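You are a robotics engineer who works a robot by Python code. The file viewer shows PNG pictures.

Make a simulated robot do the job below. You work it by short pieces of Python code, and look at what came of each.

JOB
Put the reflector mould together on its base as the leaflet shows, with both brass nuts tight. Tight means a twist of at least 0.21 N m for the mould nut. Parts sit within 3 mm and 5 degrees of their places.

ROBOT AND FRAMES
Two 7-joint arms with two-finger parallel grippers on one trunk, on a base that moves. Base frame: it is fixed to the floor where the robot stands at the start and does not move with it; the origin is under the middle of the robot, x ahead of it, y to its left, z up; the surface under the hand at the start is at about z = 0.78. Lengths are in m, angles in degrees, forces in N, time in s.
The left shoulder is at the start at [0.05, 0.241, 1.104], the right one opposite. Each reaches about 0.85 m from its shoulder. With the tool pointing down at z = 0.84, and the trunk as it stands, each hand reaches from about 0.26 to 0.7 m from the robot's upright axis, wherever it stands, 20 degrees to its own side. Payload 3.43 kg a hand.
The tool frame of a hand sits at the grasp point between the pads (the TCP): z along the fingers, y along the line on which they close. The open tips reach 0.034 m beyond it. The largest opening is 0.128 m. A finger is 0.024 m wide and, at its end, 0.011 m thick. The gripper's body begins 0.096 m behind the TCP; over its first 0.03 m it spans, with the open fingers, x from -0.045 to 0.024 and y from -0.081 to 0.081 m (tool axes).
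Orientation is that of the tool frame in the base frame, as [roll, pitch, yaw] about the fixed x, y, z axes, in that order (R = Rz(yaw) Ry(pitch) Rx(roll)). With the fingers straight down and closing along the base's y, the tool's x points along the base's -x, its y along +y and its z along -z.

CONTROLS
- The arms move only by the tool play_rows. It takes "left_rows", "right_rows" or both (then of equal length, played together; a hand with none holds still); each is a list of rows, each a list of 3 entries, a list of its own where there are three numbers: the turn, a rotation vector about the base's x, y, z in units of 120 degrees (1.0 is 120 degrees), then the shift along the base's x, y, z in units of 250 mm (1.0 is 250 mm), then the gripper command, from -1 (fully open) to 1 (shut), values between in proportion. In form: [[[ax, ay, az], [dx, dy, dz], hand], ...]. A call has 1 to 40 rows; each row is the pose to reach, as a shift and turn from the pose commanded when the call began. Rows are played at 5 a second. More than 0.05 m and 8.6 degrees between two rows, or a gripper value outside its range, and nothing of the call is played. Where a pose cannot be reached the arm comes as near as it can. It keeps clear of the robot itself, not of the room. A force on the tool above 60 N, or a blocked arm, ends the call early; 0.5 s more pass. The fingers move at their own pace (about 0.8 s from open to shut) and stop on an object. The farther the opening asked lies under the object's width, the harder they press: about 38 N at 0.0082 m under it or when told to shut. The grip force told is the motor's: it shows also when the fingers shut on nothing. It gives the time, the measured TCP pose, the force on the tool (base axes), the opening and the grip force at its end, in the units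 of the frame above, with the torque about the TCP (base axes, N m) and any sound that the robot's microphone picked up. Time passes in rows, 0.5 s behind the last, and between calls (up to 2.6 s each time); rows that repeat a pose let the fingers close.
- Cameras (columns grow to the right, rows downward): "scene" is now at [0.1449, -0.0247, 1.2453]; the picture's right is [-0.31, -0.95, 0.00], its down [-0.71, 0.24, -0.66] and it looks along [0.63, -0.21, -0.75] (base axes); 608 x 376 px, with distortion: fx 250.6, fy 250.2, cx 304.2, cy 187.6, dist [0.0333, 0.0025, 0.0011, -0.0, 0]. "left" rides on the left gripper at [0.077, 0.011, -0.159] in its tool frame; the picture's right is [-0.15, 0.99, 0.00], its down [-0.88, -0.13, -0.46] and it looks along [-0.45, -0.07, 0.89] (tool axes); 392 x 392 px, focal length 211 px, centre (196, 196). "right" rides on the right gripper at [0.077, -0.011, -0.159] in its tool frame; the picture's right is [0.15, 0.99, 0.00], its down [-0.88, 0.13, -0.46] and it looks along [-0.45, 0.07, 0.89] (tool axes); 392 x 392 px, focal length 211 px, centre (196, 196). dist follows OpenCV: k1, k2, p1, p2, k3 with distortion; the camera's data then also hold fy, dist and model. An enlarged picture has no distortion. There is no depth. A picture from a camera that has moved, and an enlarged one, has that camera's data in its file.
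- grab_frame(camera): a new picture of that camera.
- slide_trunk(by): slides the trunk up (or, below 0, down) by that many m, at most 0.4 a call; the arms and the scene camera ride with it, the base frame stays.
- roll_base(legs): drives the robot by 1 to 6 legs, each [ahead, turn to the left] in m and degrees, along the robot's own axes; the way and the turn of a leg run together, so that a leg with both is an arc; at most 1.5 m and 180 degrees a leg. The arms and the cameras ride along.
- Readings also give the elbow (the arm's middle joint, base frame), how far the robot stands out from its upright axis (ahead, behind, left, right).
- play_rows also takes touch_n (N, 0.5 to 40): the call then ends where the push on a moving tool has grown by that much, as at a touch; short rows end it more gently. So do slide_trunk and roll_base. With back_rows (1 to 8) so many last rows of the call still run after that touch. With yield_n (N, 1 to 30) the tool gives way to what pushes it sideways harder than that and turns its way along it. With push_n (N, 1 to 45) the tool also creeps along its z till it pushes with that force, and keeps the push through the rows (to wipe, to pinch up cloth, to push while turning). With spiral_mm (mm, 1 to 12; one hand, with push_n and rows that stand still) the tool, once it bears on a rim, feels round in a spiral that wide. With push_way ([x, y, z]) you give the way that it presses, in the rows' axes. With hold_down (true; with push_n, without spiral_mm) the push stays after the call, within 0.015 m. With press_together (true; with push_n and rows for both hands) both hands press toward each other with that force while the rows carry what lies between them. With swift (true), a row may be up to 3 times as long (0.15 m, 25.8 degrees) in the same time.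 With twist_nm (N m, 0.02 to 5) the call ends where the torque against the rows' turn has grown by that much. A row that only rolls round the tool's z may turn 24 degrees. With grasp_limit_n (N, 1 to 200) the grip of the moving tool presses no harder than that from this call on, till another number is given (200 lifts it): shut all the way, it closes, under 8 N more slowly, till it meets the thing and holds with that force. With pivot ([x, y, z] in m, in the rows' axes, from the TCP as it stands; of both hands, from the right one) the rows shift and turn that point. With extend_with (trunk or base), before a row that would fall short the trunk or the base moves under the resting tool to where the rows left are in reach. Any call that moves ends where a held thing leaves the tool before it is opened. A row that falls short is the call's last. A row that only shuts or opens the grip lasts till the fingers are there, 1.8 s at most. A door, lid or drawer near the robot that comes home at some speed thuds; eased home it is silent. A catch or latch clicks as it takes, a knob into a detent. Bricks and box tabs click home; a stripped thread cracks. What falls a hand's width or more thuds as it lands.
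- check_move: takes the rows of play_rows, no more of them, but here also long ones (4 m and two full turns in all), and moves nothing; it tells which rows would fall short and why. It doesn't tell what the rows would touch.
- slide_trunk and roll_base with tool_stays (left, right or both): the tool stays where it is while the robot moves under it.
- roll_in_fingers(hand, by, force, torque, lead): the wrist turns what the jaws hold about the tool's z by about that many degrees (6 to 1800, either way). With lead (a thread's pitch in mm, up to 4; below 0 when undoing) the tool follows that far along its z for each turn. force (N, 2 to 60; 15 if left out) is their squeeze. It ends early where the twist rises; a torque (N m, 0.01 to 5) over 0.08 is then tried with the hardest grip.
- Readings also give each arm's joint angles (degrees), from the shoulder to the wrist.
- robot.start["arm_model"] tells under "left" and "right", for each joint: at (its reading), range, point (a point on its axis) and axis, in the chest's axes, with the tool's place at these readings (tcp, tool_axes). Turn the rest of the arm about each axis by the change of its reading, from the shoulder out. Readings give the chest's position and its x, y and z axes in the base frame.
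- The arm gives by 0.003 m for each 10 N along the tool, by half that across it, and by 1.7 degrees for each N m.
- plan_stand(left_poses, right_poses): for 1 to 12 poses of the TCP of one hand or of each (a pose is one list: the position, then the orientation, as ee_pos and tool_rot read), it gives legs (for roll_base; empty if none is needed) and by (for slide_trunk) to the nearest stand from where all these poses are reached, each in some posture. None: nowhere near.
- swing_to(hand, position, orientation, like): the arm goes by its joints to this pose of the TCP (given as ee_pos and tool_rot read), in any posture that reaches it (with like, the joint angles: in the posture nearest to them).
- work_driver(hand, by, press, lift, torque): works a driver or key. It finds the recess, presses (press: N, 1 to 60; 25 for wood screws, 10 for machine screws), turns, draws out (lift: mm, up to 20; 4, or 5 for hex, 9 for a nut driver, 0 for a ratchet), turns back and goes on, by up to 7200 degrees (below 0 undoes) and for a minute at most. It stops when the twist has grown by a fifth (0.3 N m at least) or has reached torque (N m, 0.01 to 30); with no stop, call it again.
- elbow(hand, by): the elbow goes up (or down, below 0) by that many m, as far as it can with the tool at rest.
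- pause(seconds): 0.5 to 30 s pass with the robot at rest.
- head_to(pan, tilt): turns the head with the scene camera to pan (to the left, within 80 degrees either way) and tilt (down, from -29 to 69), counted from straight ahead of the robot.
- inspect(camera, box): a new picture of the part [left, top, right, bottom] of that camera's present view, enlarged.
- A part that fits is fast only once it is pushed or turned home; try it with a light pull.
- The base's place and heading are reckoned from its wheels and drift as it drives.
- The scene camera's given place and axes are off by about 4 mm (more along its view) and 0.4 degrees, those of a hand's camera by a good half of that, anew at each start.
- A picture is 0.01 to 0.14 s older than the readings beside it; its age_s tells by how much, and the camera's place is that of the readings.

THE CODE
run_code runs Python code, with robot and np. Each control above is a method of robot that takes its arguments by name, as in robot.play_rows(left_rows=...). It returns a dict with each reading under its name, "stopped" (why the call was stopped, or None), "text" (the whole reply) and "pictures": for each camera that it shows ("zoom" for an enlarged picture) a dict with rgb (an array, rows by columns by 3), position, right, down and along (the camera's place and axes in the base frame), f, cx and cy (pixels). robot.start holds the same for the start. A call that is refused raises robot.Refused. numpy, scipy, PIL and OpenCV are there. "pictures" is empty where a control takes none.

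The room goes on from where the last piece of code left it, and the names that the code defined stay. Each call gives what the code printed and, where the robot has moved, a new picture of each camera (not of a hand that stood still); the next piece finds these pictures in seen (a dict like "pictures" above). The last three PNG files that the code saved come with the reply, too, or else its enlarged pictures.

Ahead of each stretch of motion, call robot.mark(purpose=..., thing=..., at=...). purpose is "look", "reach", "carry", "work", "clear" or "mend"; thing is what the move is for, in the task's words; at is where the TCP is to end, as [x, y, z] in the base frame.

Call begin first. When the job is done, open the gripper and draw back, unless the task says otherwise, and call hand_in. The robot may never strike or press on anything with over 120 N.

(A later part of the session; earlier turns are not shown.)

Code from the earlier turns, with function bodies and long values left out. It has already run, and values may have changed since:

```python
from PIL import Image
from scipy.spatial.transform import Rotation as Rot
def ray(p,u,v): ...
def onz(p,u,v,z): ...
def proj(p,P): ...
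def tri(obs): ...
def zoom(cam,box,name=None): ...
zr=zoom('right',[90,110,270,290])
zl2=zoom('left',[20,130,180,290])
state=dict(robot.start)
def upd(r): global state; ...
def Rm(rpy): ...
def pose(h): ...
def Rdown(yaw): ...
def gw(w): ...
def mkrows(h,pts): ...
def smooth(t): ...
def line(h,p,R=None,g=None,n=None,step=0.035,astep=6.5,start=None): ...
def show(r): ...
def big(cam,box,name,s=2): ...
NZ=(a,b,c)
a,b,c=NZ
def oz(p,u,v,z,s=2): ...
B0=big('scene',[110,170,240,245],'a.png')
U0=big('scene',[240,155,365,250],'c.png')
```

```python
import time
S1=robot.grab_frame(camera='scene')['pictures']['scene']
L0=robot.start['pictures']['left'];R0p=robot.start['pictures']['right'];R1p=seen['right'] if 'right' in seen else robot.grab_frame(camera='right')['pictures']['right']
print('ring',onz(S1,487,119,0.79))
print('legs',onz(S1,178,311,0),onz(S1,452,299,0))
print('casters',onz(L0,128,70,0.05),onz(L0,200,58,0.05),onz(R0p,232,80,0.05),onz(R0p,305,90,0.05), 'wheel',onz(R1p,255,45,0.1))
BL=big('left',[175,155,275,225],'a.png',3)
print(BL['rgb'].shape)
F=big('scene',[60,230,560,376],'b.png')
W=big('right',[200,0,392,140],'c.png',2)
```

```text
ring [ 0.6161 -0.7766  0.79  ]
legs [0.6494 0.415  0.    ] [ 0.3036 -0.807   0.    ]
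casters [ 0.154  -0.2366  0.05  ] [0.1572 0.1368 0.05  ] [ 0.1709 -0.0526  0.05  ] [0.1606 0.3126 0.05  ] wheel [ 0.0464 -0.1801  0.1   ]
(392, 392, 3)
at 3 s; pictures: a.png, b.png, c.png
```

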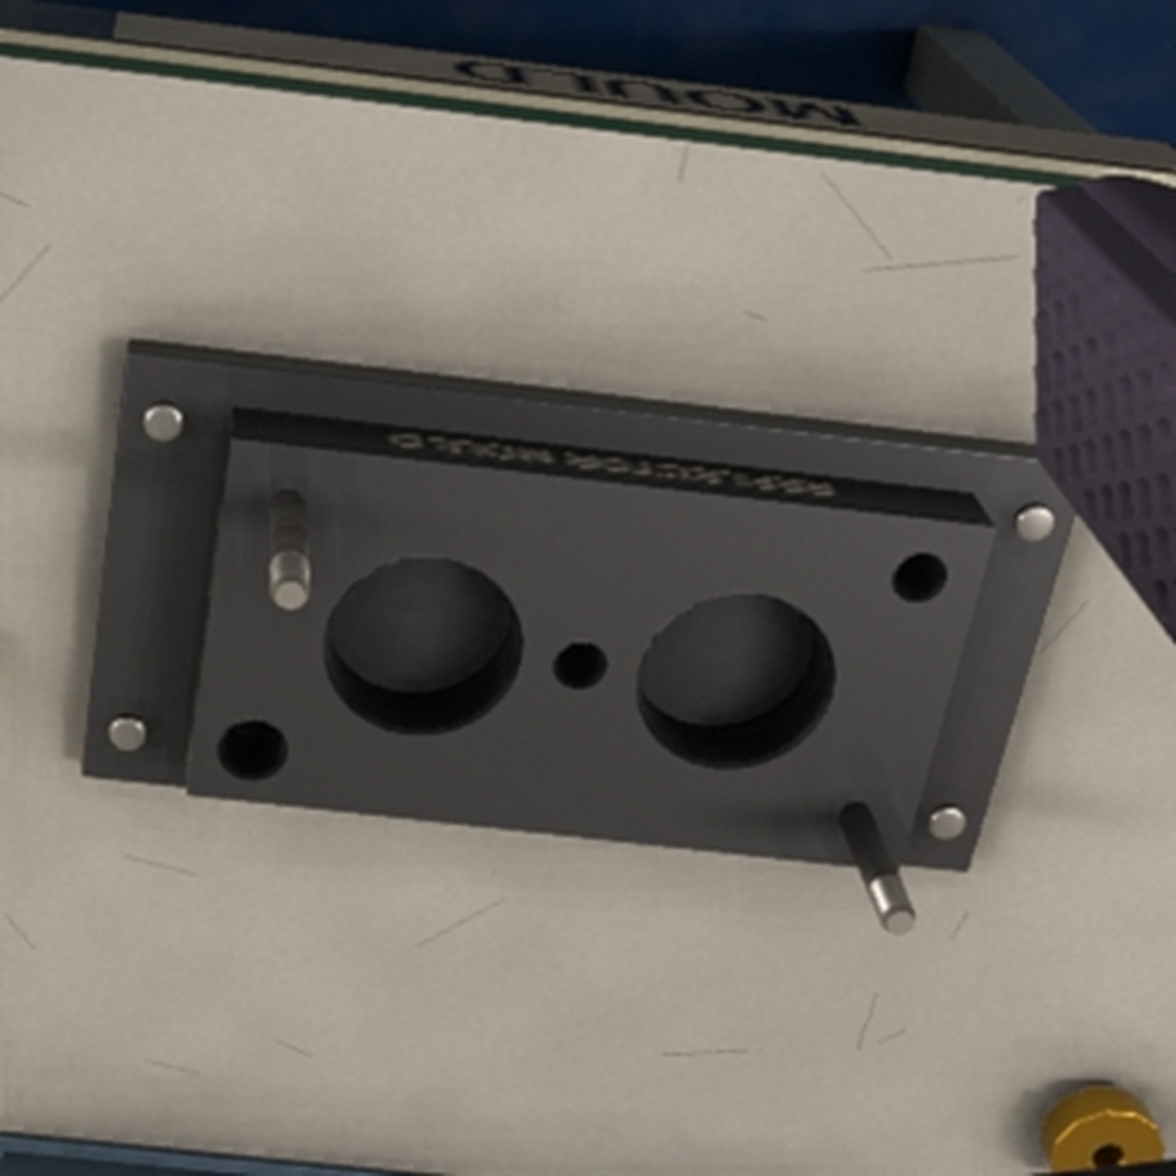

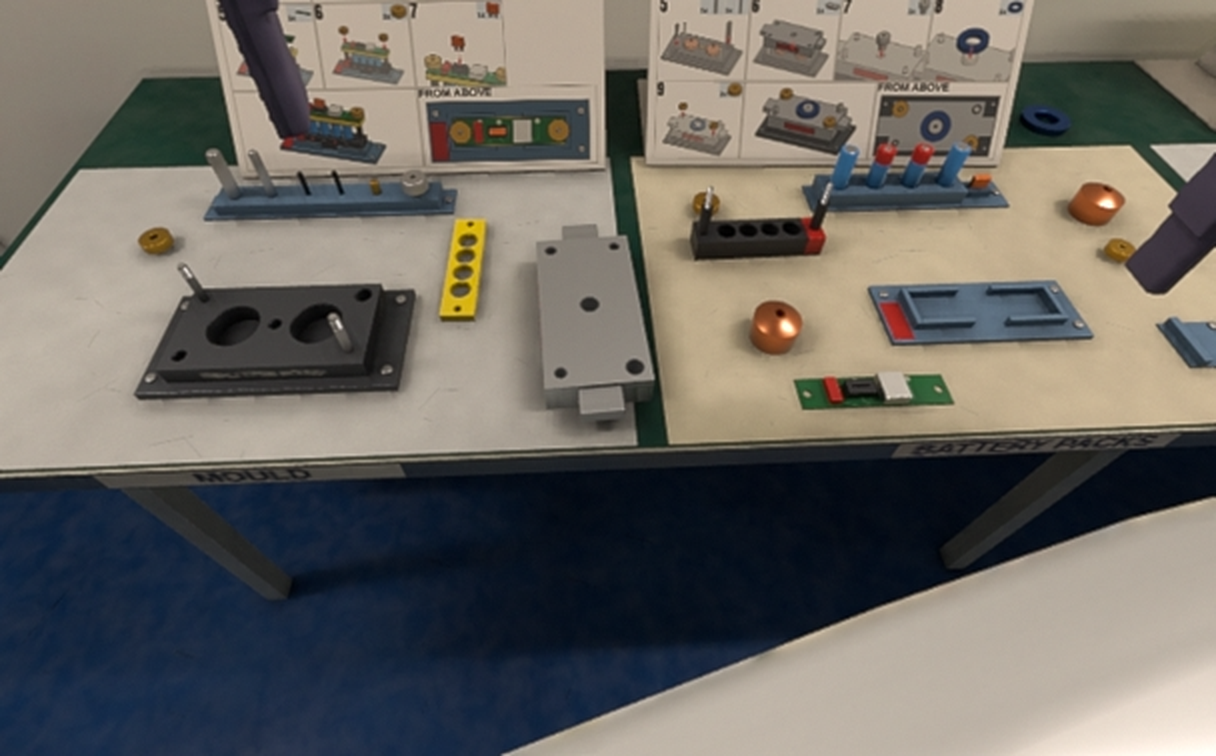

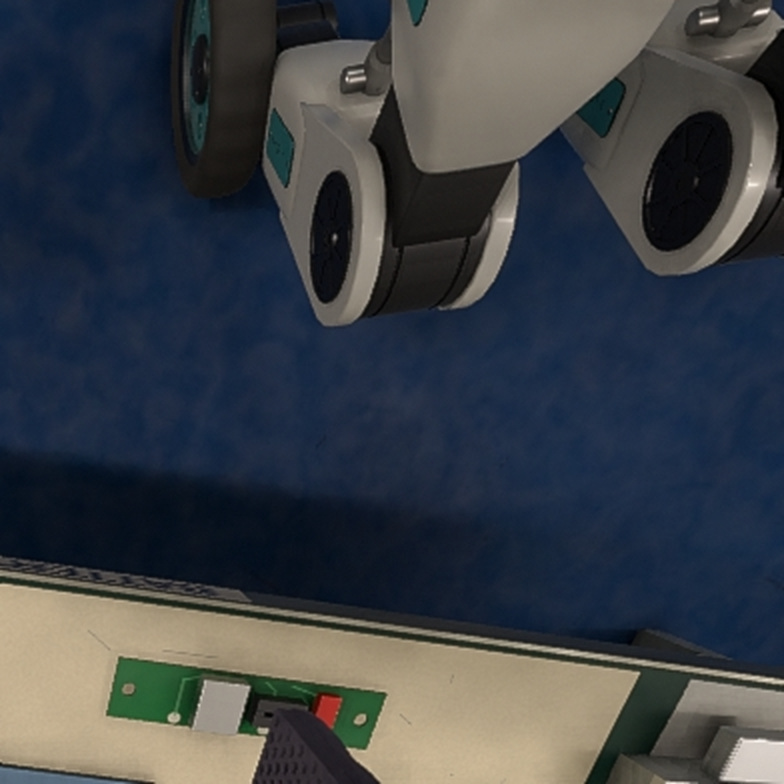

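```python
print('knee R',tri([(R0p,232,76),(R1p,288,76),(L0,128,69)]))
for z in(.6,.7,.78,.85): print(z,onz(R0p,350,32,z),onz(L0,75,2,z))
Image.fromarray(R0p['rgb'][:130,180:]).resize((212*5,650),Image.LANCZOS).save('a.png')
def P(x,y,z,yaw,tilt=0):
    R=Rdown(yaw)*Rot.from_euler('y',tilt,degrees=True)
    return [x,y,z]+list(R.as_euler('xyz',degrees=True))
# sign of tilt
print((Rdown(0)*Rot.from_euler('y',-20,degrees=True)).apply([0,0,1]))
Ls=[P(.548,.133,.85,-16),P(.77,.18,.87,-16),P(.72,.03,.84,-16),P(.728,.259,.82,-16),P(.487,-.13,.83,-16),P(.548,.133,.87,74),P(.548,.133,.95,74)]
Rs=[P(.426,-.291,.825,-16),P(.466,-.70,.825,-40),P(.603,-.303,.82,-16),P(.548,.133,.85,20),P(.616,-.777,.82,-40)]
print(robot.plan_stand(left_poses=Ls,right_poses=Rs))
print(robot.plan_stand(left_poses=Ls,right_poses=Rs[:4]))
print(robot.plan_stand(left_poses=Ls,right_poses=Rs[:4]+[P(.616,-.777,.82,-40,-25)]))
print(robot.plan_stand(left_poses=Ls))
```

```text
knee R (array([ 0.1812, -0.132 ,  0.3986]), array([0.0262, 0.0166, 0.0124]))
0.6 [0.0632 0.1176 0.6   ] [ 0.0461 -0.181   0.6   ]
0.7 [0.0906 0.0621 0.7   ] [ 0.0799 -0.1417  0.7   ]
0.78 [0.1125 0.0177 0.78  ] [ 0.107  -0.1101  0.78  ]
0.85 [ 0.1317 -0.0211  0.85  ] [ 0.1307 -0.0826  0.85  ]
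[ 0.342   0.     -0.9397]
{'stopped': None, 'text': 'legs: None\nby: None', 'legs': None, 'by': None, 'pictures': {}}
{'stopped': None, 'text': 'legs: [[0.15, 0.0]]\nby: 0.0', 'legs': [[0.15, 0.0]], 'by': 0.0, 'pictures': {}}
{'stopped': None, 'text': 'legs: None\nby: None', 'legs': None, 'by': None, 'pictures': {}}
{'stopped': None, 'text': 'legs: [[0.225, 0.0], [0.0, -15.0]]\nby: 0.0', 'legs': [[0.225, 0.0], [0.0, -15.0]], 'by': 0.0, 'pictures': {}}
at 3 s; pictures: scene, a.png
```

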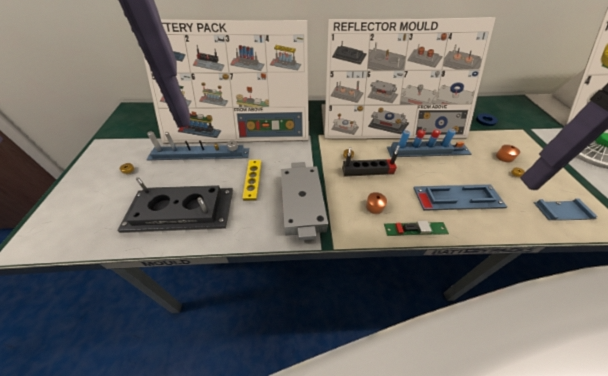

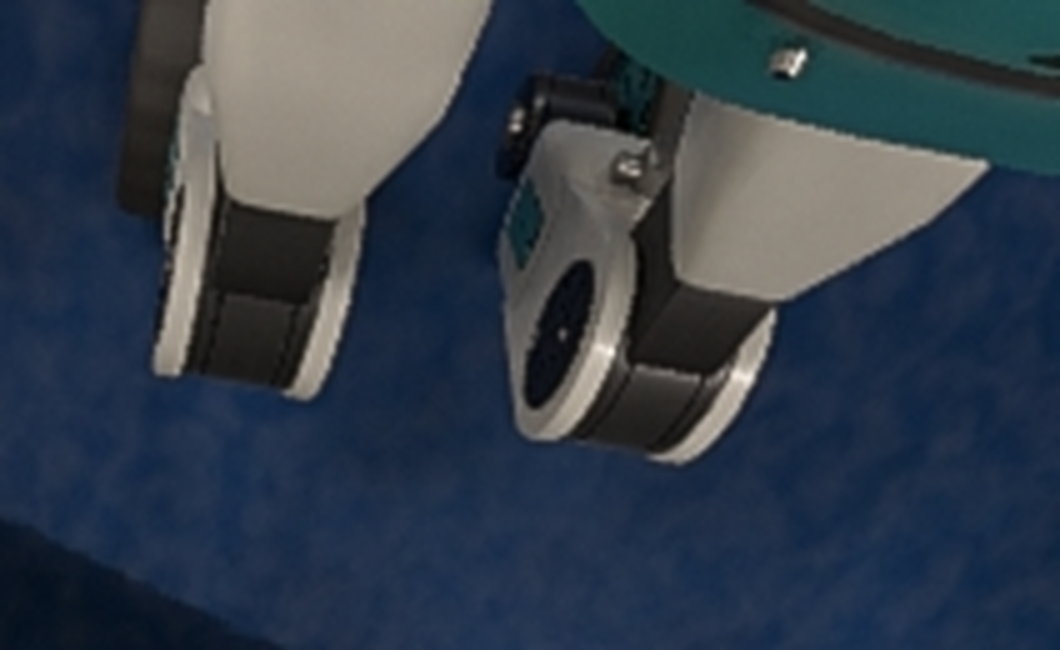

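```python
from scipy.optimize import least_squares
AM=robot.start['arm_model']
def fk(h,q,allp=False):
    m=AM[h];R=np.eye(3);t=np.zeros(3);pts=[]
    for i in range(7):
        a=np.array(m['axis'][i],float);a/=np.linalg.norm(a);p=np.array(m['point'][i],float)
        pts.append(R@p+t)
        Ri=Rot.from_rotvec(a*np.radians(q[i]-m['at'][i])).as_matrix()
        t=t+R@(p-Ri@p);R=R@Ri
    T=np.array(m['tool_axes'],float).T
    if allp: return R@np.array(m['tcp'])+t,R@T,pts
    return R@np.array(m['tcp'])+t,R@T
for h in('left','right'):
    p,R=fk(h,state[h+'_joint angles']);print(p+np.array(state['chest position']),state[h+'_ee_pos'],Rot.from_matrix(R).as_euler('xyz',degrees=True))
def ik(h,p,R,q0,wm=0.0):
    lo,hi=np.array(AM[h]['range'],float).T
    q0=np.clip(q0,lo+.1,hi-.1)
    def f(q):
        a,B=fk(h,q)
        return np.r_[(a-p)*1000,Rot.from_matrix(B@R.T).as_rotvec(degrees=True)*3,(q-q0)*0.003,wm*((q-(lo+hi)/2)/(hi-lo)*2)**5]
    s=least_squares(f,q0,bounds=(lo,hi),max_nfev=60)
    return s.x,np.linalg.norm(s.fun[:3]),np.linalg.norm(s.fun[3:6])/3
def tochest(pose6,stand,cz=1.104):
    x,y,hd=stand;Rz=Rot.from_euler('z',hd,degrees=True)
    return Rz.inv().apply(np.array(pose6[:3])-[x,y,cz]),(Rz.inv()*Rm(pose6[3:])).as_matrix()
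def ev(stand,Ls,Rs,cz=1.104):
    for h,L in(('left',Ls),('right',Rs)):
        for n,ps in L.items():
            p,R=tochest(ps,stand,cz);q,e,a=ik(h,p,R,np.array(state[h+'_joint angles']),wm=0.5)
            print(' ',h,n,np.round(q),'err',round(e,1),round(a,1))
Ld=dict(base=P(.548,.133,.85,-16),thick=P(.77,.18,.87,-16),bush=P(.72,.03,.84,-16),nutL=P(.728,.259,.82,-16),up=P(.487,-.13,.83,-16),up2=P(.548,.133,.87,74),core1=P(.426,-.291,.825,-16))
Rd=dict(core1=P(.426,-.291,.825,-16),core2=P(.466,-.70,.825,-30),nutM=P(.603,-.303,.82,-16),base=P(.555,.16,.85,20),ring=P(.616,-.777,.82,-40),ringT=P(.616,-.777,.82,-45,-25),up=P(.487,-.13,.83,-16),up2=P(.548,.133,.87,74))
for st in[(0.18,-0.05,-16),(0.19,-0.03,0),(0.17,-0.1,-5)]:
    print(st,'u',.961*st[0]-.277*st[1]);ev(st,Ld,Rd)
```

```text
[0.3623 0.0873 1.1502] [0.361, 0.0886, 1.1505] [-179.9096   -0.0209  179.963 ]
[ 0.249  -0.4631  1.0216] [0.2483, -0.4625, 1.0216] [179.7909   0.0347 163.8199]
(0.18, -0.05, -16) u 0.18683
  left base [ 93.  75. -98. 138.  87. -86.  63.] err 0.0 0.0
  left thick [ 97.  59. -99.  85.  94. -87.  26.] err 0.0 0.0
  left bush [ 90.  44. -95.  93.  90. -85.  50.] err 0.0 0.0
  left nutL [ 88.  74. -96.  94.  89. -82.  20.] err 0.0 0.0
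  left up [  94.   15. -101.  116.   89.  -80.  101.] err 0.0 0.0
  left up2 [ 98.  75. -98. 138.  91. -88. 153.] err 0.0 0.0
  left core1 [ 87. -17. -96.  84.  88. -85. 101.] err 0.0 0.0
  right core1 [  79.   49.  -88.  136. -100.   91.  -94.] err 0.0 0.0
  right core2 [  69.   73.  -70.   75.  -96.   88. -165.] err 0.0 0.0
  right nutM [  79.   31.  -84.   94. -100.   91. -117.] err 0.0 0.0
  right base [  84.  -23.  -90.   74.  -97.   74. -119.] err 38.4 16.9
  right ring [  85.   40.  -92.   21.  -90.   76. -172.] err 20.1 9.5
  right ringT [  67.   54.  -60.   52. -118.   68. -155.] err 0.0 0.0
  right up [ 86.  13. -94. 114. -96.  88. -79.] err 0.0 0.0
  right up2 [  89.  -23.  -90.   75.  -92.   78. -172.] err 28.0 12.5
(0.19, -0.03, 0) u 0.19090000000000001
  left base [  96.   46. -100.  125.   90.  -83.   62.] err 0.0 0.0
  left thick [ 93.  29. -96.  67.  94. -87.  21.] err 0.0 0.0
  left bush [ 92.  15. -99.  73.  95. -83.  42.] err 0.0 0.0
  left nutL [ 89.  45. -96.  80.  90. -82.  19.] err 0.0 0.0
  left up [ 92.  -6. -98. 100.  90. -81.  89.] err 0.0 0.0
  left up2 [ 101.   46. -102.  125.   94.  -82.  152.] err 0.0 0.0
  left core1 [ 76. -23. -90.  84.  76. -83.  91.] err 25.2 11.4
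  right core1 [  24.   64.  -31.  144. -102.  108.  -99.] err 12.2 5.6
  right core2 [  55.  103.  -73.   82.  -80.   74. -171.] err 0.0 0.0
  right nutM [  72.   60.  -77.  114.  -99.   91. -111.] err 0.0 0.0
  right base [  88.  -22.  -91.   66.  -92.   89. -113.] err 0.0 0.0
  right ring [  81.   69.  -88.   33.  -90.   79. -172.] err 12.6 6.8
  right ringT [  43.   85.  -52.   65. -101.   58. -153.] err 0.0 0.0
  right up [ 83.  34. -92. 132. -98.  90. -67.] err 0.0 0.0
  right up2 [  95.  -16.  -95.   75.  -83.   85. -163.] err 0.0 0.0
(0.17, -0.1, -5) u 0.19107000000000002
  left base [ 94.  66. -99. 127.  89. -85.  50.] err 0.0 0.0
  left thick [ 95.  42. -99.  67.  95. -87.  13.] err 0.0 0.0
  left bush [ 90.  32. -96.  80.  91. -85.  38.] err 0.0 0.0
  left nutL [ 88.  56. -97.  76.  91. -82.   9.] err 0.0 0.0
  left up [  94.   13. -101.  114.   89.  -80.   90.] err 0.0 0.0
  left up2 [  99.   66. -100.  127.   92.  -87.  140.] err 0.0 0.0
  left core1 [ 87. -18. -95.  88.  87. -86.  95.] err 0.0 0.0
  right core1 [  76.   51.  -87.  142. -102.   92.  -78.] err 0.0 0.0
  right core2 [  37.   95.  -49.   94.  -87.   78. -155.] err 0.0 0.0
  right nutM [  77.   40.  -82.  103. -100.   92. -106.] err 0.0 0.0
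  right base [  85.  -23.  -90.   66.  -96.   75. -116.] err 34.0 15.0
  right ring [  83.   54.  -86.   27.  -90.   85. -172.] err 0.2 0.1
  right ringT [  55.   76.  -59.   76. -113.   66. -138.] err 0.0 0.0
  right up [-66. 147.  60. 131. -87.  47. -76.] err 53.6 17.9
  right up2 [  90.  -23.  -90.   66.  -91.   79. -170.] err 23.6 10.6
at 3 s; pictures: none, as the robot has not moved
```

```python
def px(u,v,s): return (u+.5)/s-.5,(v+.5)/s-.5
ob=dict(thin=((241,443),(920,577)),cen=((608,321),(580,665)),thick=((945,210),(253,749)),pl=((448,329),(736,681)),pr=((766,318),(424,645)),sBL=((251,97),(898,920)),sFR=((830,292),(289,594)),scFL=((132,523),(1036,523)),scBR=((1090,224),(127,733)),scFR=((1036,494),(163,423)))
G0={}
for n,(a,b) in ob.items():
    X,res=tri([(B0,*px(*a,2)),(BL,*px(*b,3))]);G0[n]=X;print(n,X,res)
C1s=big('scene',[345,178,415,222],'a.png');C1l=big('left',[25,140,91,206],'b.png',2)
print(proj(R1p,[.426,-.291,.8]))
Image.fromarray(zr['rgb']).resize((1176,1176),Image.LANCZOS).save('c.png')
```

```text
thin [0.5388 0.209  0.8164] [0.0012 0.0012]
cen [0.5494 0.1334 0.8164] [0.0009 0.0009]
thick [0.5597 0.0582 0.8165] [0.0005 0.0005]
pl [0.5588 0.1679 0.8159] [0.0008 0.0008]
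pr [0.5393 0.0995 0.8163] [0.0008 0.0008]
sBL [0.5981 0.1924 0.8602] [0.0012 0.0012]
sFR [0.5009 0.0739 0.8612] [0.0008 0.0008]
scFL [0.5374 0.2384 0.8007] [0.0016 0.0016]
scBR [0.5602 0.0282 0.7999] [0.0004 0.0004]
scFR [0.4847 0.0492 0.7998] [0.0006 0.0006]
[[286.7126 210.3636]]
at 3 s; pictures: a.png, b.png, c.png
```

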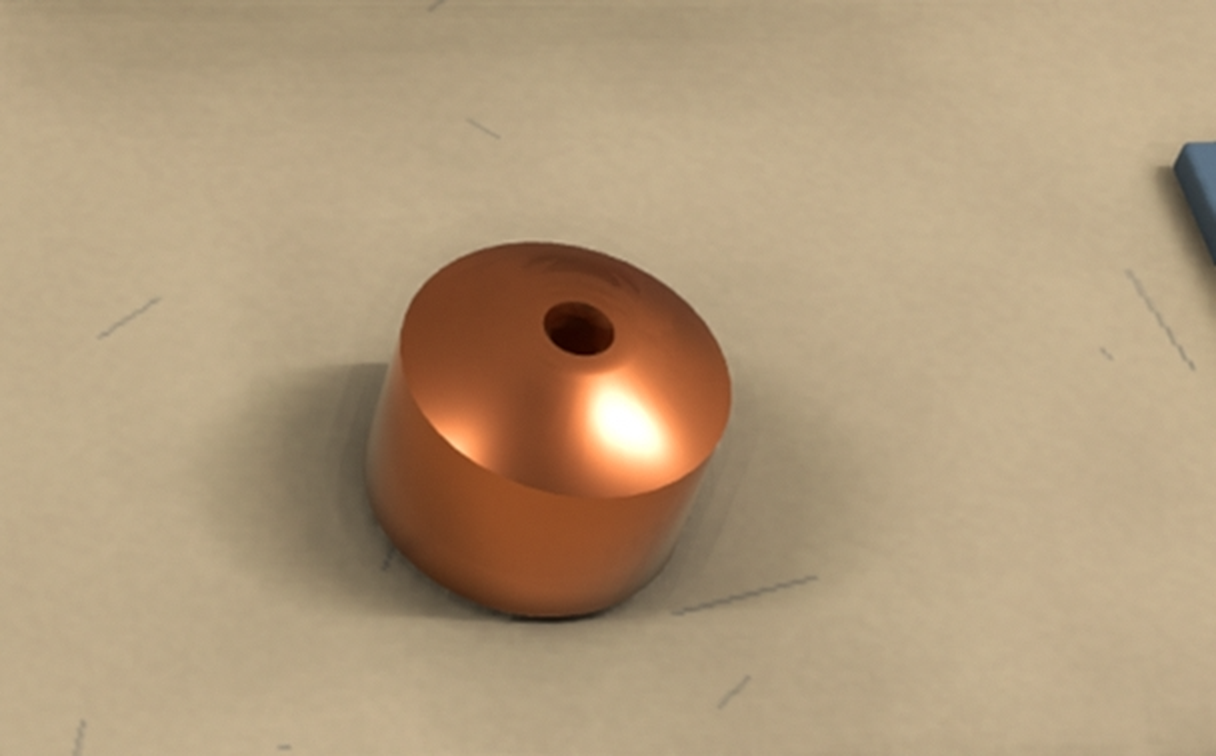

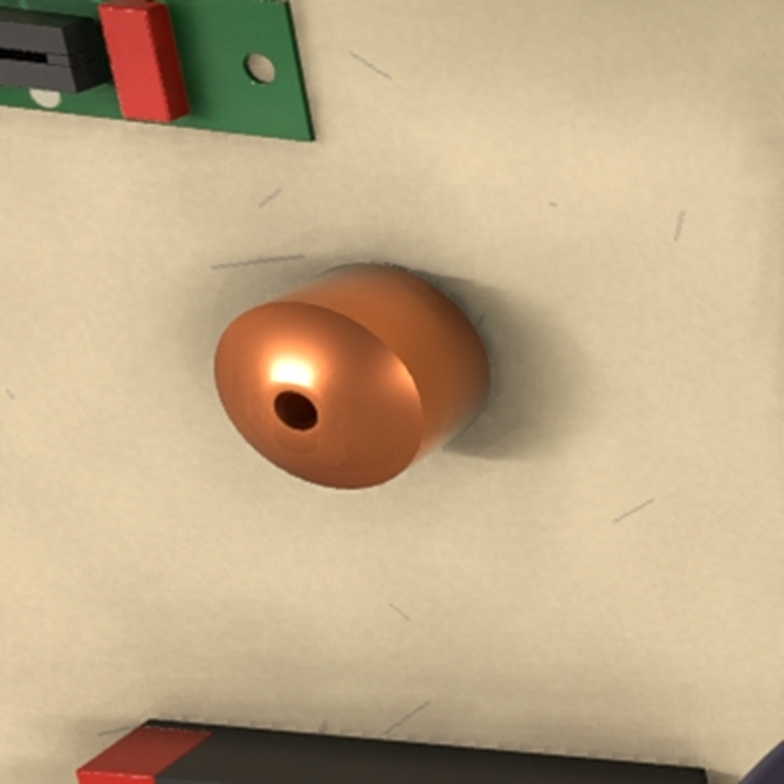

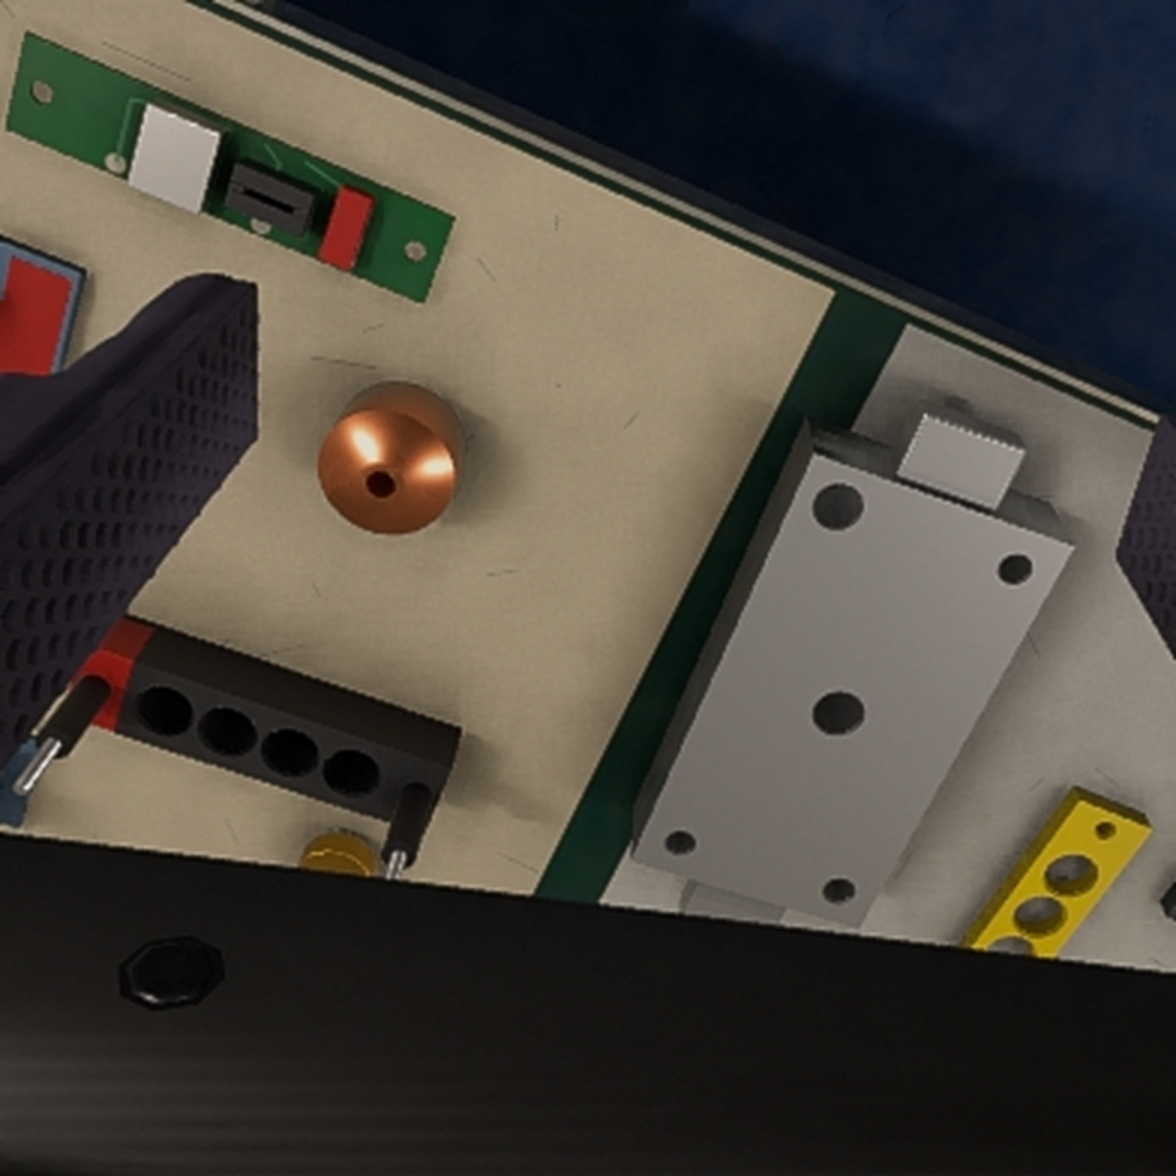

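```python
print('core top',tri([(C1s,*px(579,328,2)),(C1l,*px(296,410,2)),(zr,*px(380,483,3))]))
print('scratch',tri([(C1s,*px(817,577,2)),(C1l,*px(212,267,2)),(zr,*px(313,357,3))]))
print('scratch',tri([(C1s,*px(675,613,2)),(C1l,*px(303,256,2)),(zr,*px(375,365,3))]))
print('rim c',tri([(C1s,*px(566,370,2)),(C1l,*px(319,395,2)),(zr,*px(387,472,3))]))
for n,a,b,c in[('big',(748,506),(838,506),(203,77)),('nl',(513,525),(1014,568),(265,80)),('fl',(482,138),(838,890),(275,202)),('fr',(682,125),(679,842),None),('cen',(605,308),(838,712),None)]:
    o=[(U0,*px(*a,2)),(zr,*px(*b,3))]+([(zl2,*c)] if c else [])
    print(n,tri(o))
print(np.linalg.norm(oz(C1s,400,345,.81)-oz(C1s,731,395,.81)))
```

```text
core top (array([ 0.4224, -0.2913,  0.8145]), array([0.0042, 0.002 , 0.0046]))
scratch (array([ 0.397 , -0.321 ,  0.7805]), array([0.0041, 0.0023, 0.0051]))
scratch (array([ 0.3978, -0.3009,  0.7795]), array([0.0046, 0.0023, 0.0056]))
rim c (array([ 0.4218, -0.2907,  0.807 ]), array([0.004 , 0.0021, 0.0046]))
big (array([ 0.4084, -0.148 ,  0.8164]), array([0.003 , 0.0044, 0.0019]))
nl (array([ 0.4204, -0.088 ,  0.8182]), array([0.0029, 0.0039, 0.0012]))
fl (array([ 0.5595, -0.1183,  0.8165]), array([0.002 , 0.003 , 0.0017]))
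fr (array([ 0.5495, -0.1785,  0.8113]), array([0.0025, 0.0025]))
cen (array([ 0.4834, -0.1327,  0.8155]), array([0.003, 0.003]))
0.04202480223594488
at 3 s; pictures: none, as the robot has not moved
```

```python
FT={}
def two(ps,name,s=2):
    ims=[Image.fromarray(p['rgb']).resize((p['rgb'].shape[1]*s,p['rgb'].shape[0]*s),Image.LANCZOS) for p in ps]
    W=sum(i.width for i in ims);im=Image.new('RGB',(W,max(i.height for i in ims)));x=0
    for i in ims: im.paste(i,(x,0));x+=i.width
    im.save(name)
def gam(p,g=0.55):
    q=dict(p);q['rgb']=(255*(p['rgb']/255.)**g).astype(np.uint8);return q
FT['r']=(zoom('right',[85,135,150,200]),zoom('right',[245,155,310,220]))
FT['l']=(zoom('left',[85,155,150,220]),zoom('left',[245,135,310,200]))
two([gam(p) for p in FT['r']],'a.png');two([gam(p) for p in FT['l']],'b.png')
for k,h in(('r','right'),('l','left')):
    p0,R0=pose(h);c=FT[k][0]
    print(h,'mount',R0.inv().apply(c['position']-p0),R0.inv().apply([c['right'],c['down'],c['along']]))
    for c,sg in zip(FT[k],(-1,1)):
        print([np.round(proj(c,p0+R0.apply([x,sg*0.064,0.034]))[0]*2) for x in(-.012,0,.012)])
```

```text
right mount [ 0.0764 -0.0104 -0.1602] [[ 0.1492  0.9888  0.0002]
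 [-0.8798  0.1329 -0.4564]
 [-0.4514  0.068   0.8897]]
[array([534., 517.]), array([535., 379.]), array([536., 234.])]
[array([114., 483.]), array([153., 356.]), array([195., 223.])]
left mount [ 0.0743  0.0098 -0.1593] [[-0.1471  0.9891 -0.0001]
 [-0.881  -0.1311 -0.4546]
 [-0.4496 -0.0668  0.8907]]
[array([629., 469.]), array([589., 341.]), array([548., 206.])]
[array([221., 503.]), array([221., 364.]), array([220., 217.])]
at 3 s; pictures: a.png, b.png
```

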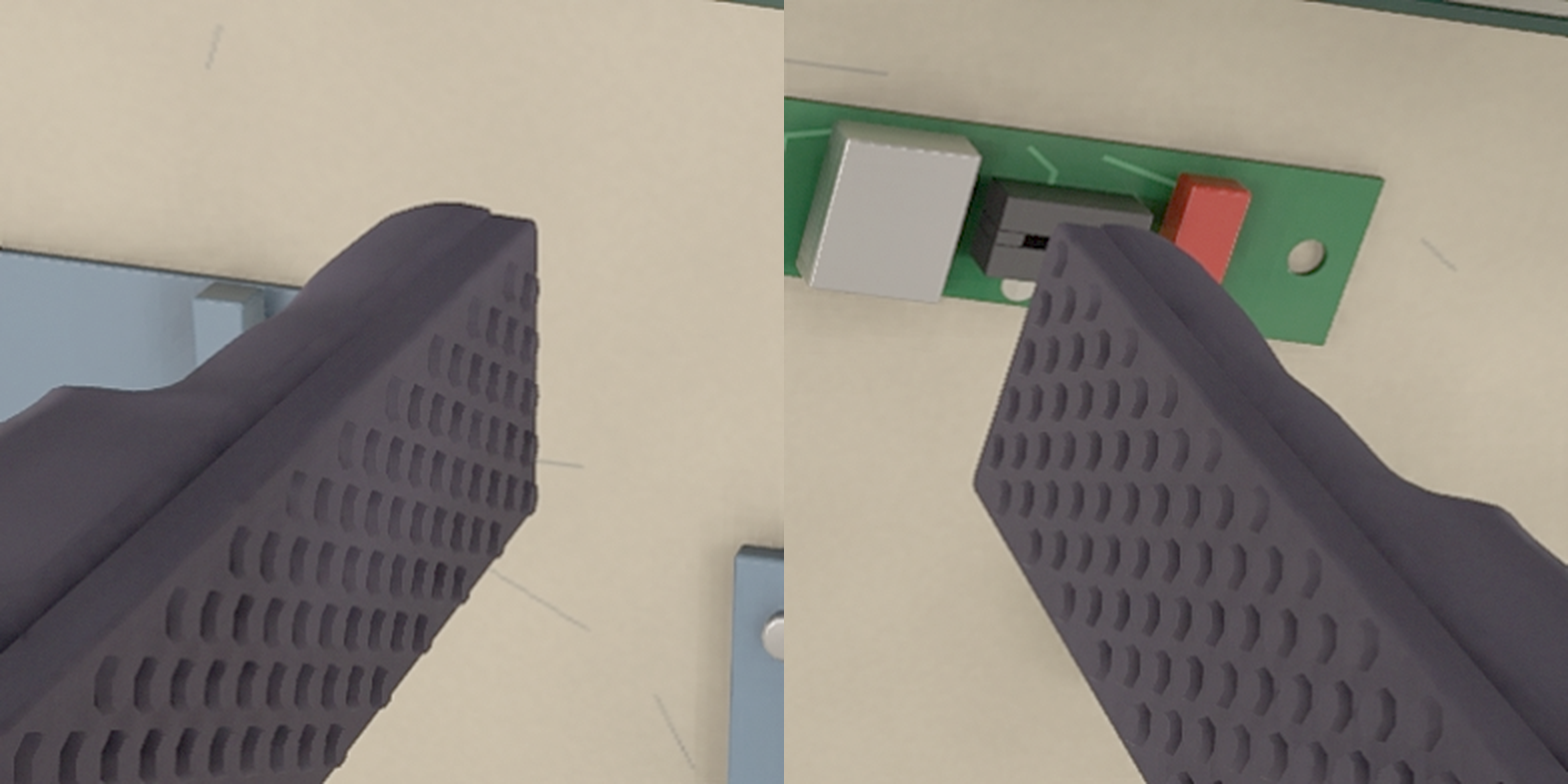

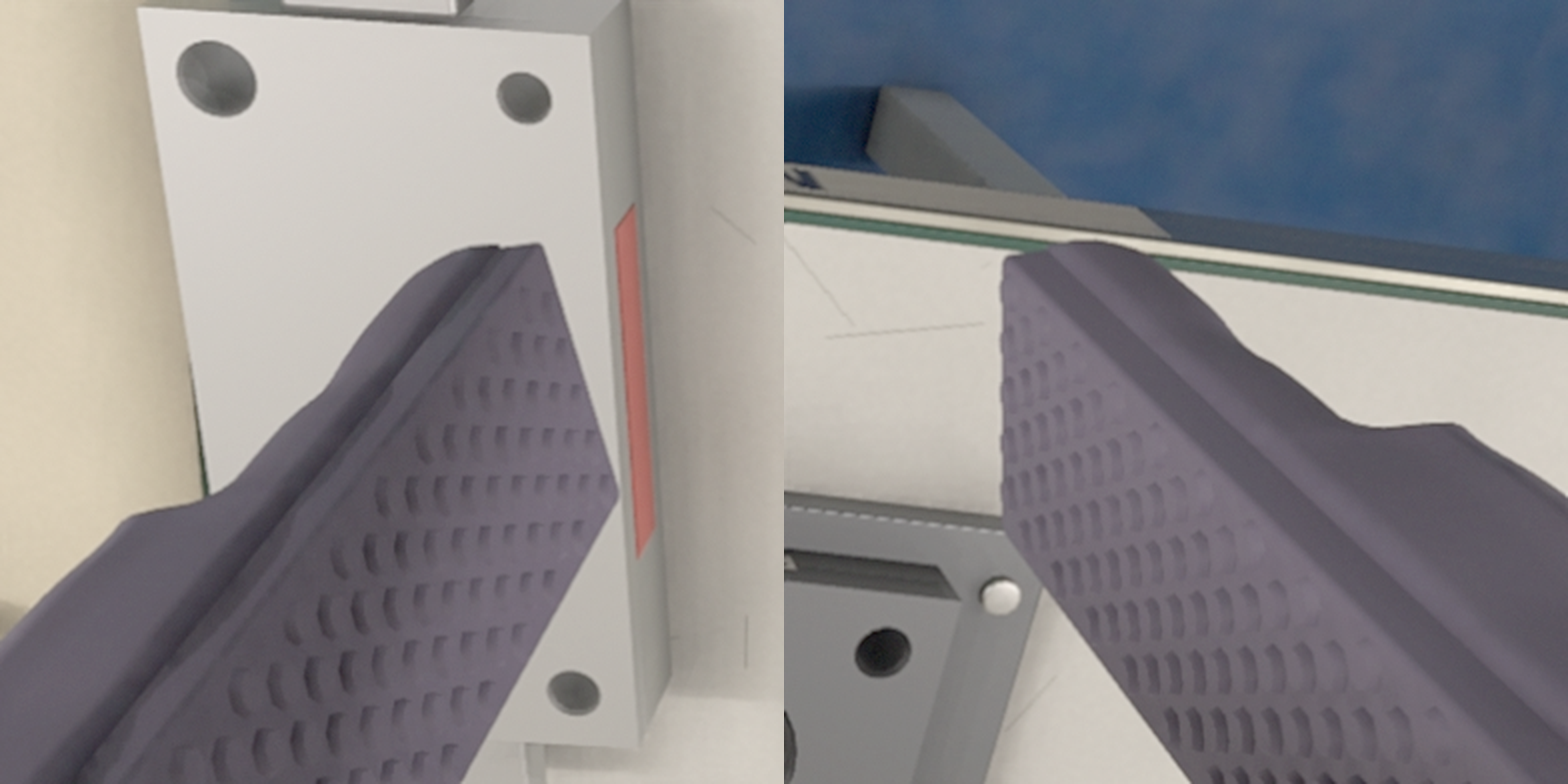

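```python
for k in FT:
    for c in FT[k]: print(k,c['f'],c['cx'],c['cy'])
tipobs={'right':[(0,(536,222),(.012,-1)),(0,(535,510),(-.012,-1)),(1,(271,224),(.012,1)),(1,(190,485),(-.012,1))],
        'left':[(0,(541,244),(.012,-1)),(0,(619,492),(-.012,-1)),(1,(220,258),(.012,1)),(1,(220,530),(-.012,1))]}
def corr(p,d):
    A=np.array([p['right'],p['down'],p['along']],float).T
    U,_,Vt=np.linalg.svd(A);A=U@Vt
    q=dict(p);q['position']=np.array(p['position'])+A@d[:3];B=A@Rot.from_rotvec(d[3:]).as_matrix()
    q['right'],q['down'],q['along']=B.T;return q
for h in('right','left'):
    p0,R0=pose(h)
    def f(d):
        return np.r_[np.concatenate([proj(corr(FT[h[0]][i],d),p0+R0.apply([x,sg*.064,.034]))[0]-px(*uv,2) for i,uv,(x,sg) in tipobs[h]]),d[:3]/.003,d[3:]/np.radians(.3)]
    s=least_squares(f,np.zeros(6));print(h,s.x[:3]*1000,np.degrees(s.x[3:]),s.fun[:8])
a=robot.grab_frame(camera='right')['pictures']['right'];b=robot.grab_frame(camera='left')['pictures']['left']
two([gam(a),gam(b)],'a.png')
```

```text
r 1271.0 669.4 367.9
r 1271.0 -295.5 247.3
l 1271.0 669.4 247.3
l 1271.0 -295.5 367.9
right [-2.1537 -1.5685  9.4513] [-0.2681 -0.2484 -0.0283] [ 0.5888 -1.8533  0.5162  2.3085  1.295  -2.8442 -2.5914  2.6107]
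left [-0.062  -3.9932  0.499 ] [-0.3813  0.128  -0.0544] [-0.2984 -3.4459  1.5762  3.5006 -0.6014 -3.0062 -0.5789  3.2263]
at 3 s; pictures: a.png
```

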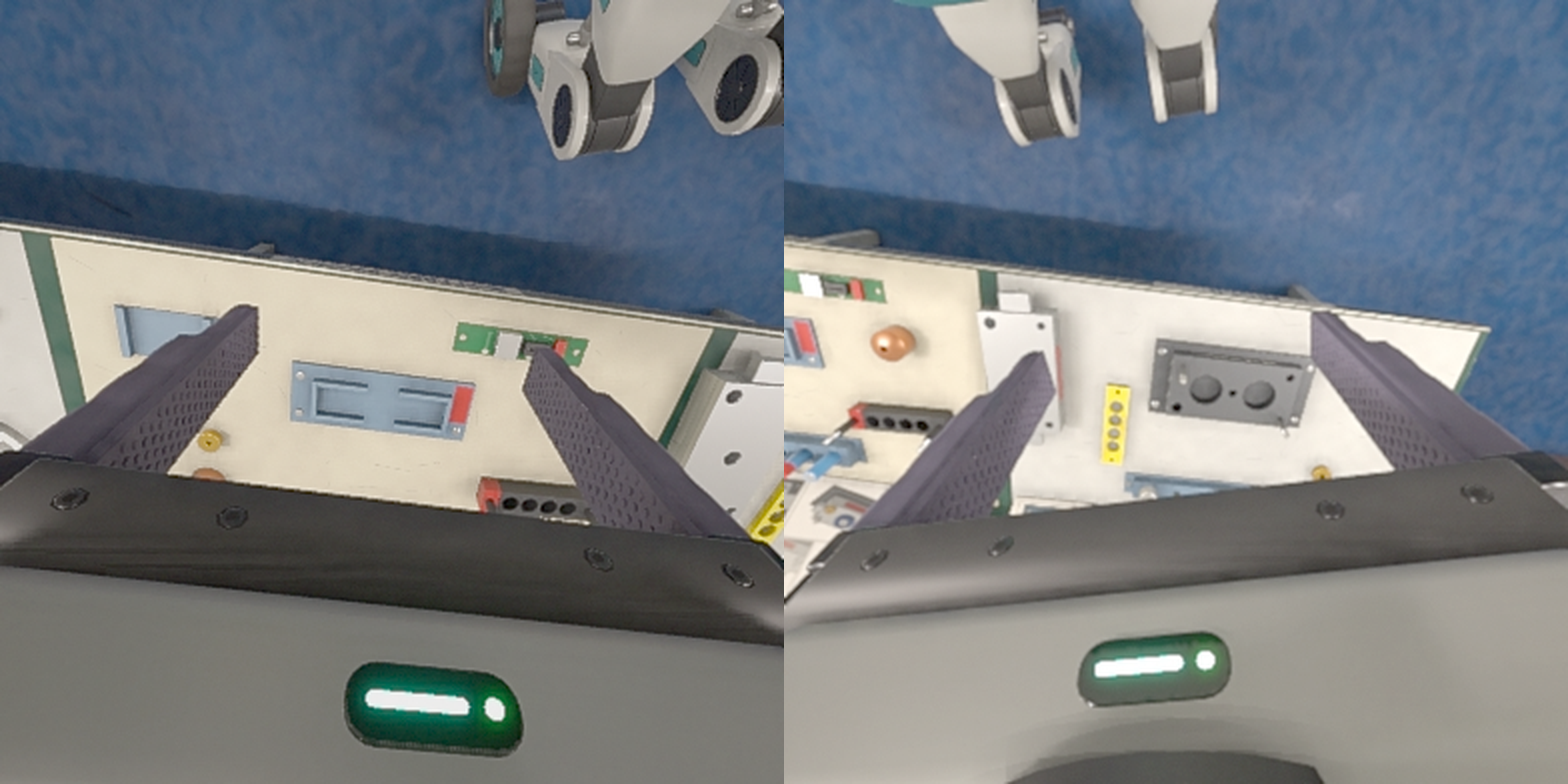

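```python
Pa=zoom('right',[135,150,305,230]);Pb=zoom('right',[322,165,392,235]);two([Pa,Pb],'a.png')
Pc=big('scene',[375,170,515,250],'b.png')
Pd=zoom('left',[0,125,66,191]);Pe=zoom('left',[135,180,200,245]);two([Pd,Pe],'c.png')
```

```text
at 3 s; pictures: a.png, b.png, c.png
```

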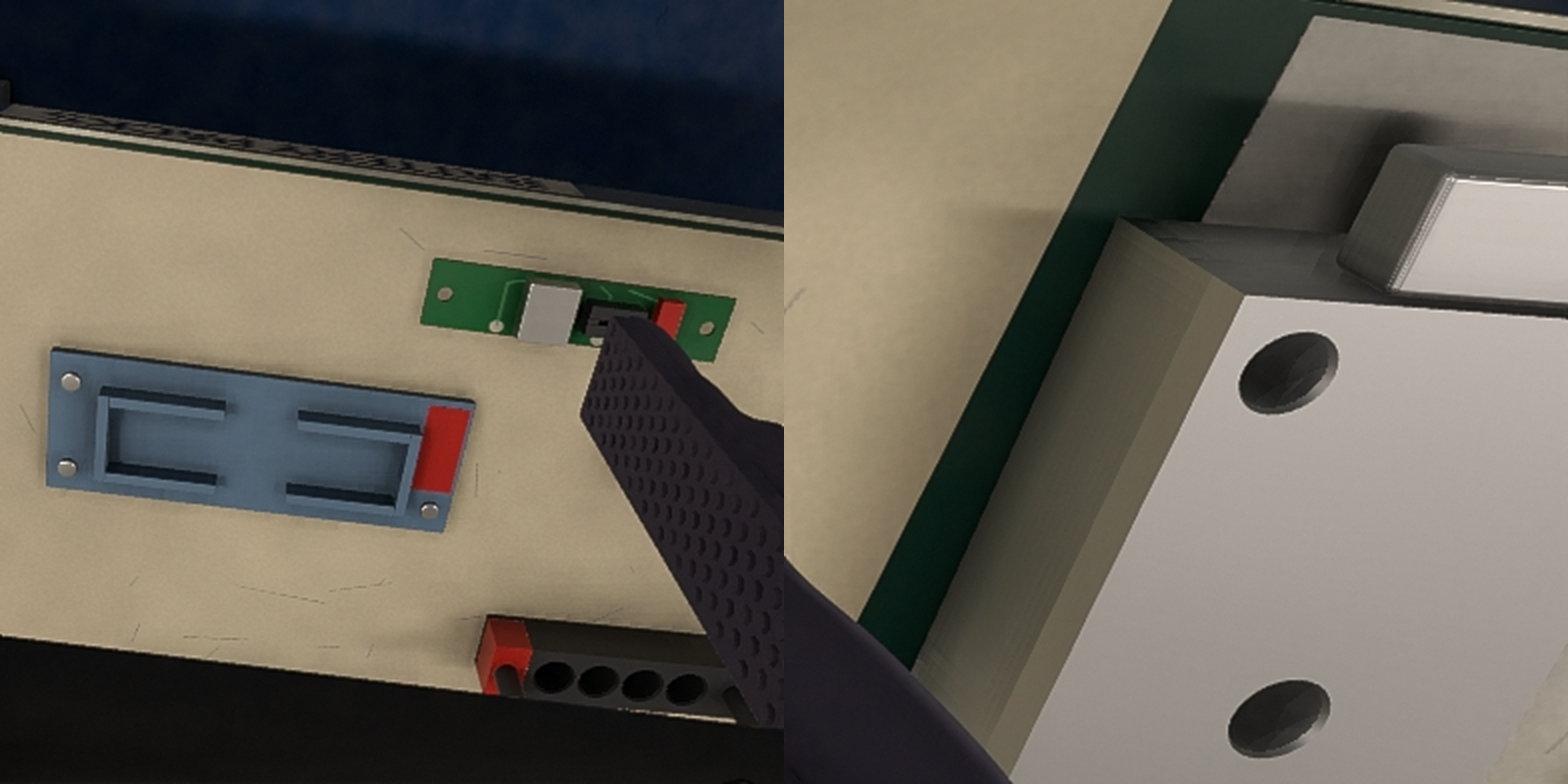

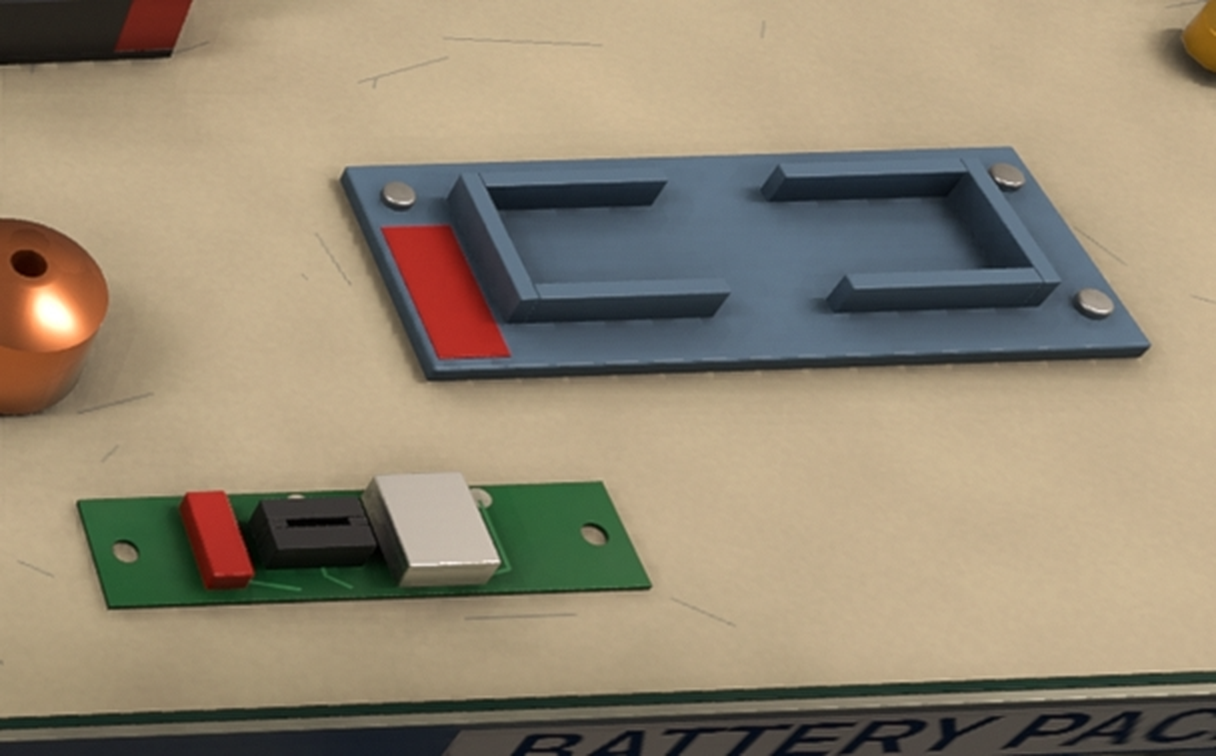

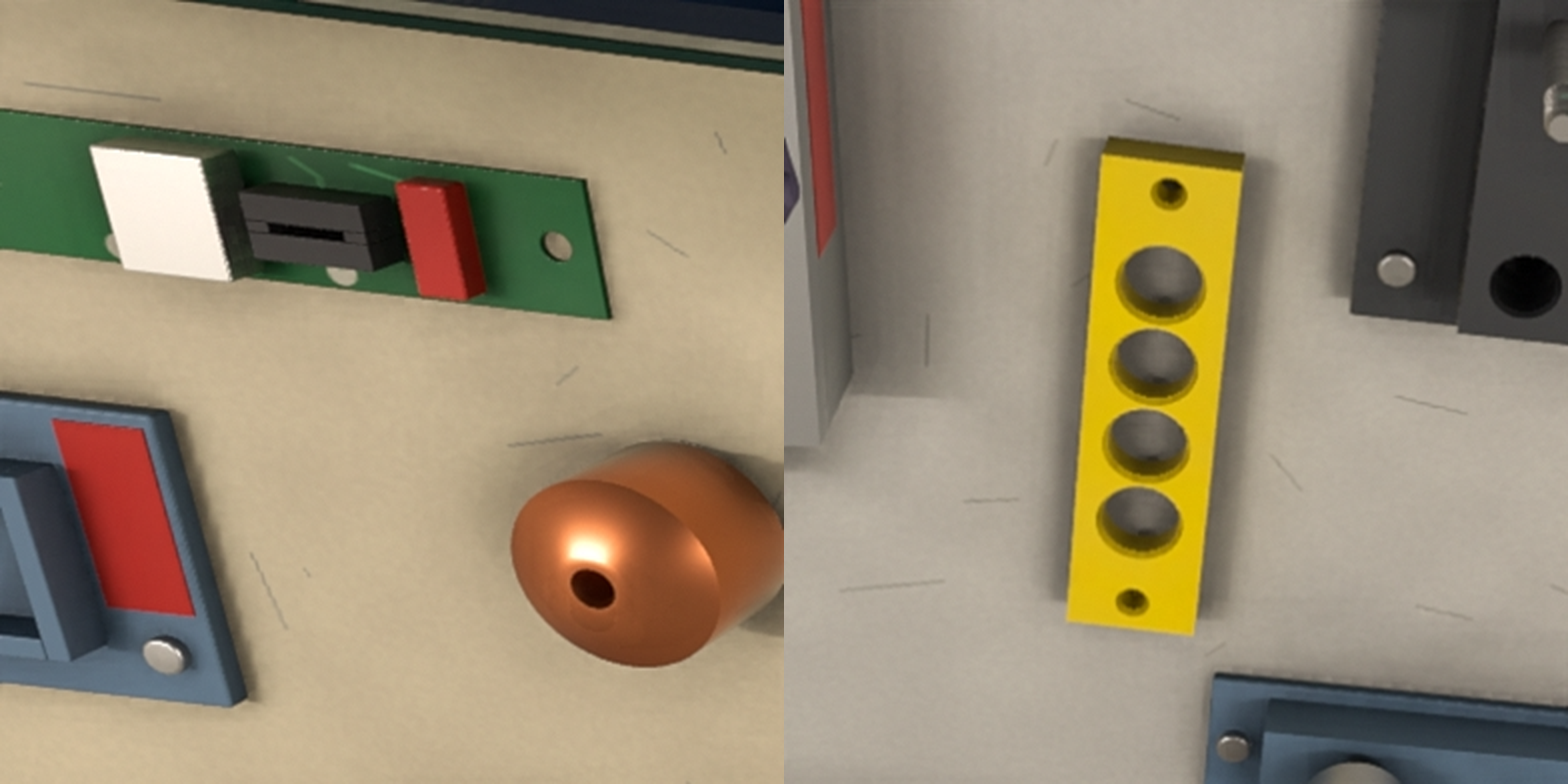

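```python
SC={'right':[zoom('right',[u-33 if u>33 else 0,v-33,(u+33 if u>33 else 66),v+33]) for u,v in[(35,249),(116,258),(299,279),(359,287)]],
'left':[zoom('left',[u-33,v-33,u+33,v+33]) for u,v in[(45,279),(108,273),(273,255),(346,247)]]}
two([gam(p,.4) for p in SC['right']],'a.png',1);two([gam(p,.4) for p in SC['left']],'b.png',1)
```

```text
at 3 s; pictures: a.png, b.png
```

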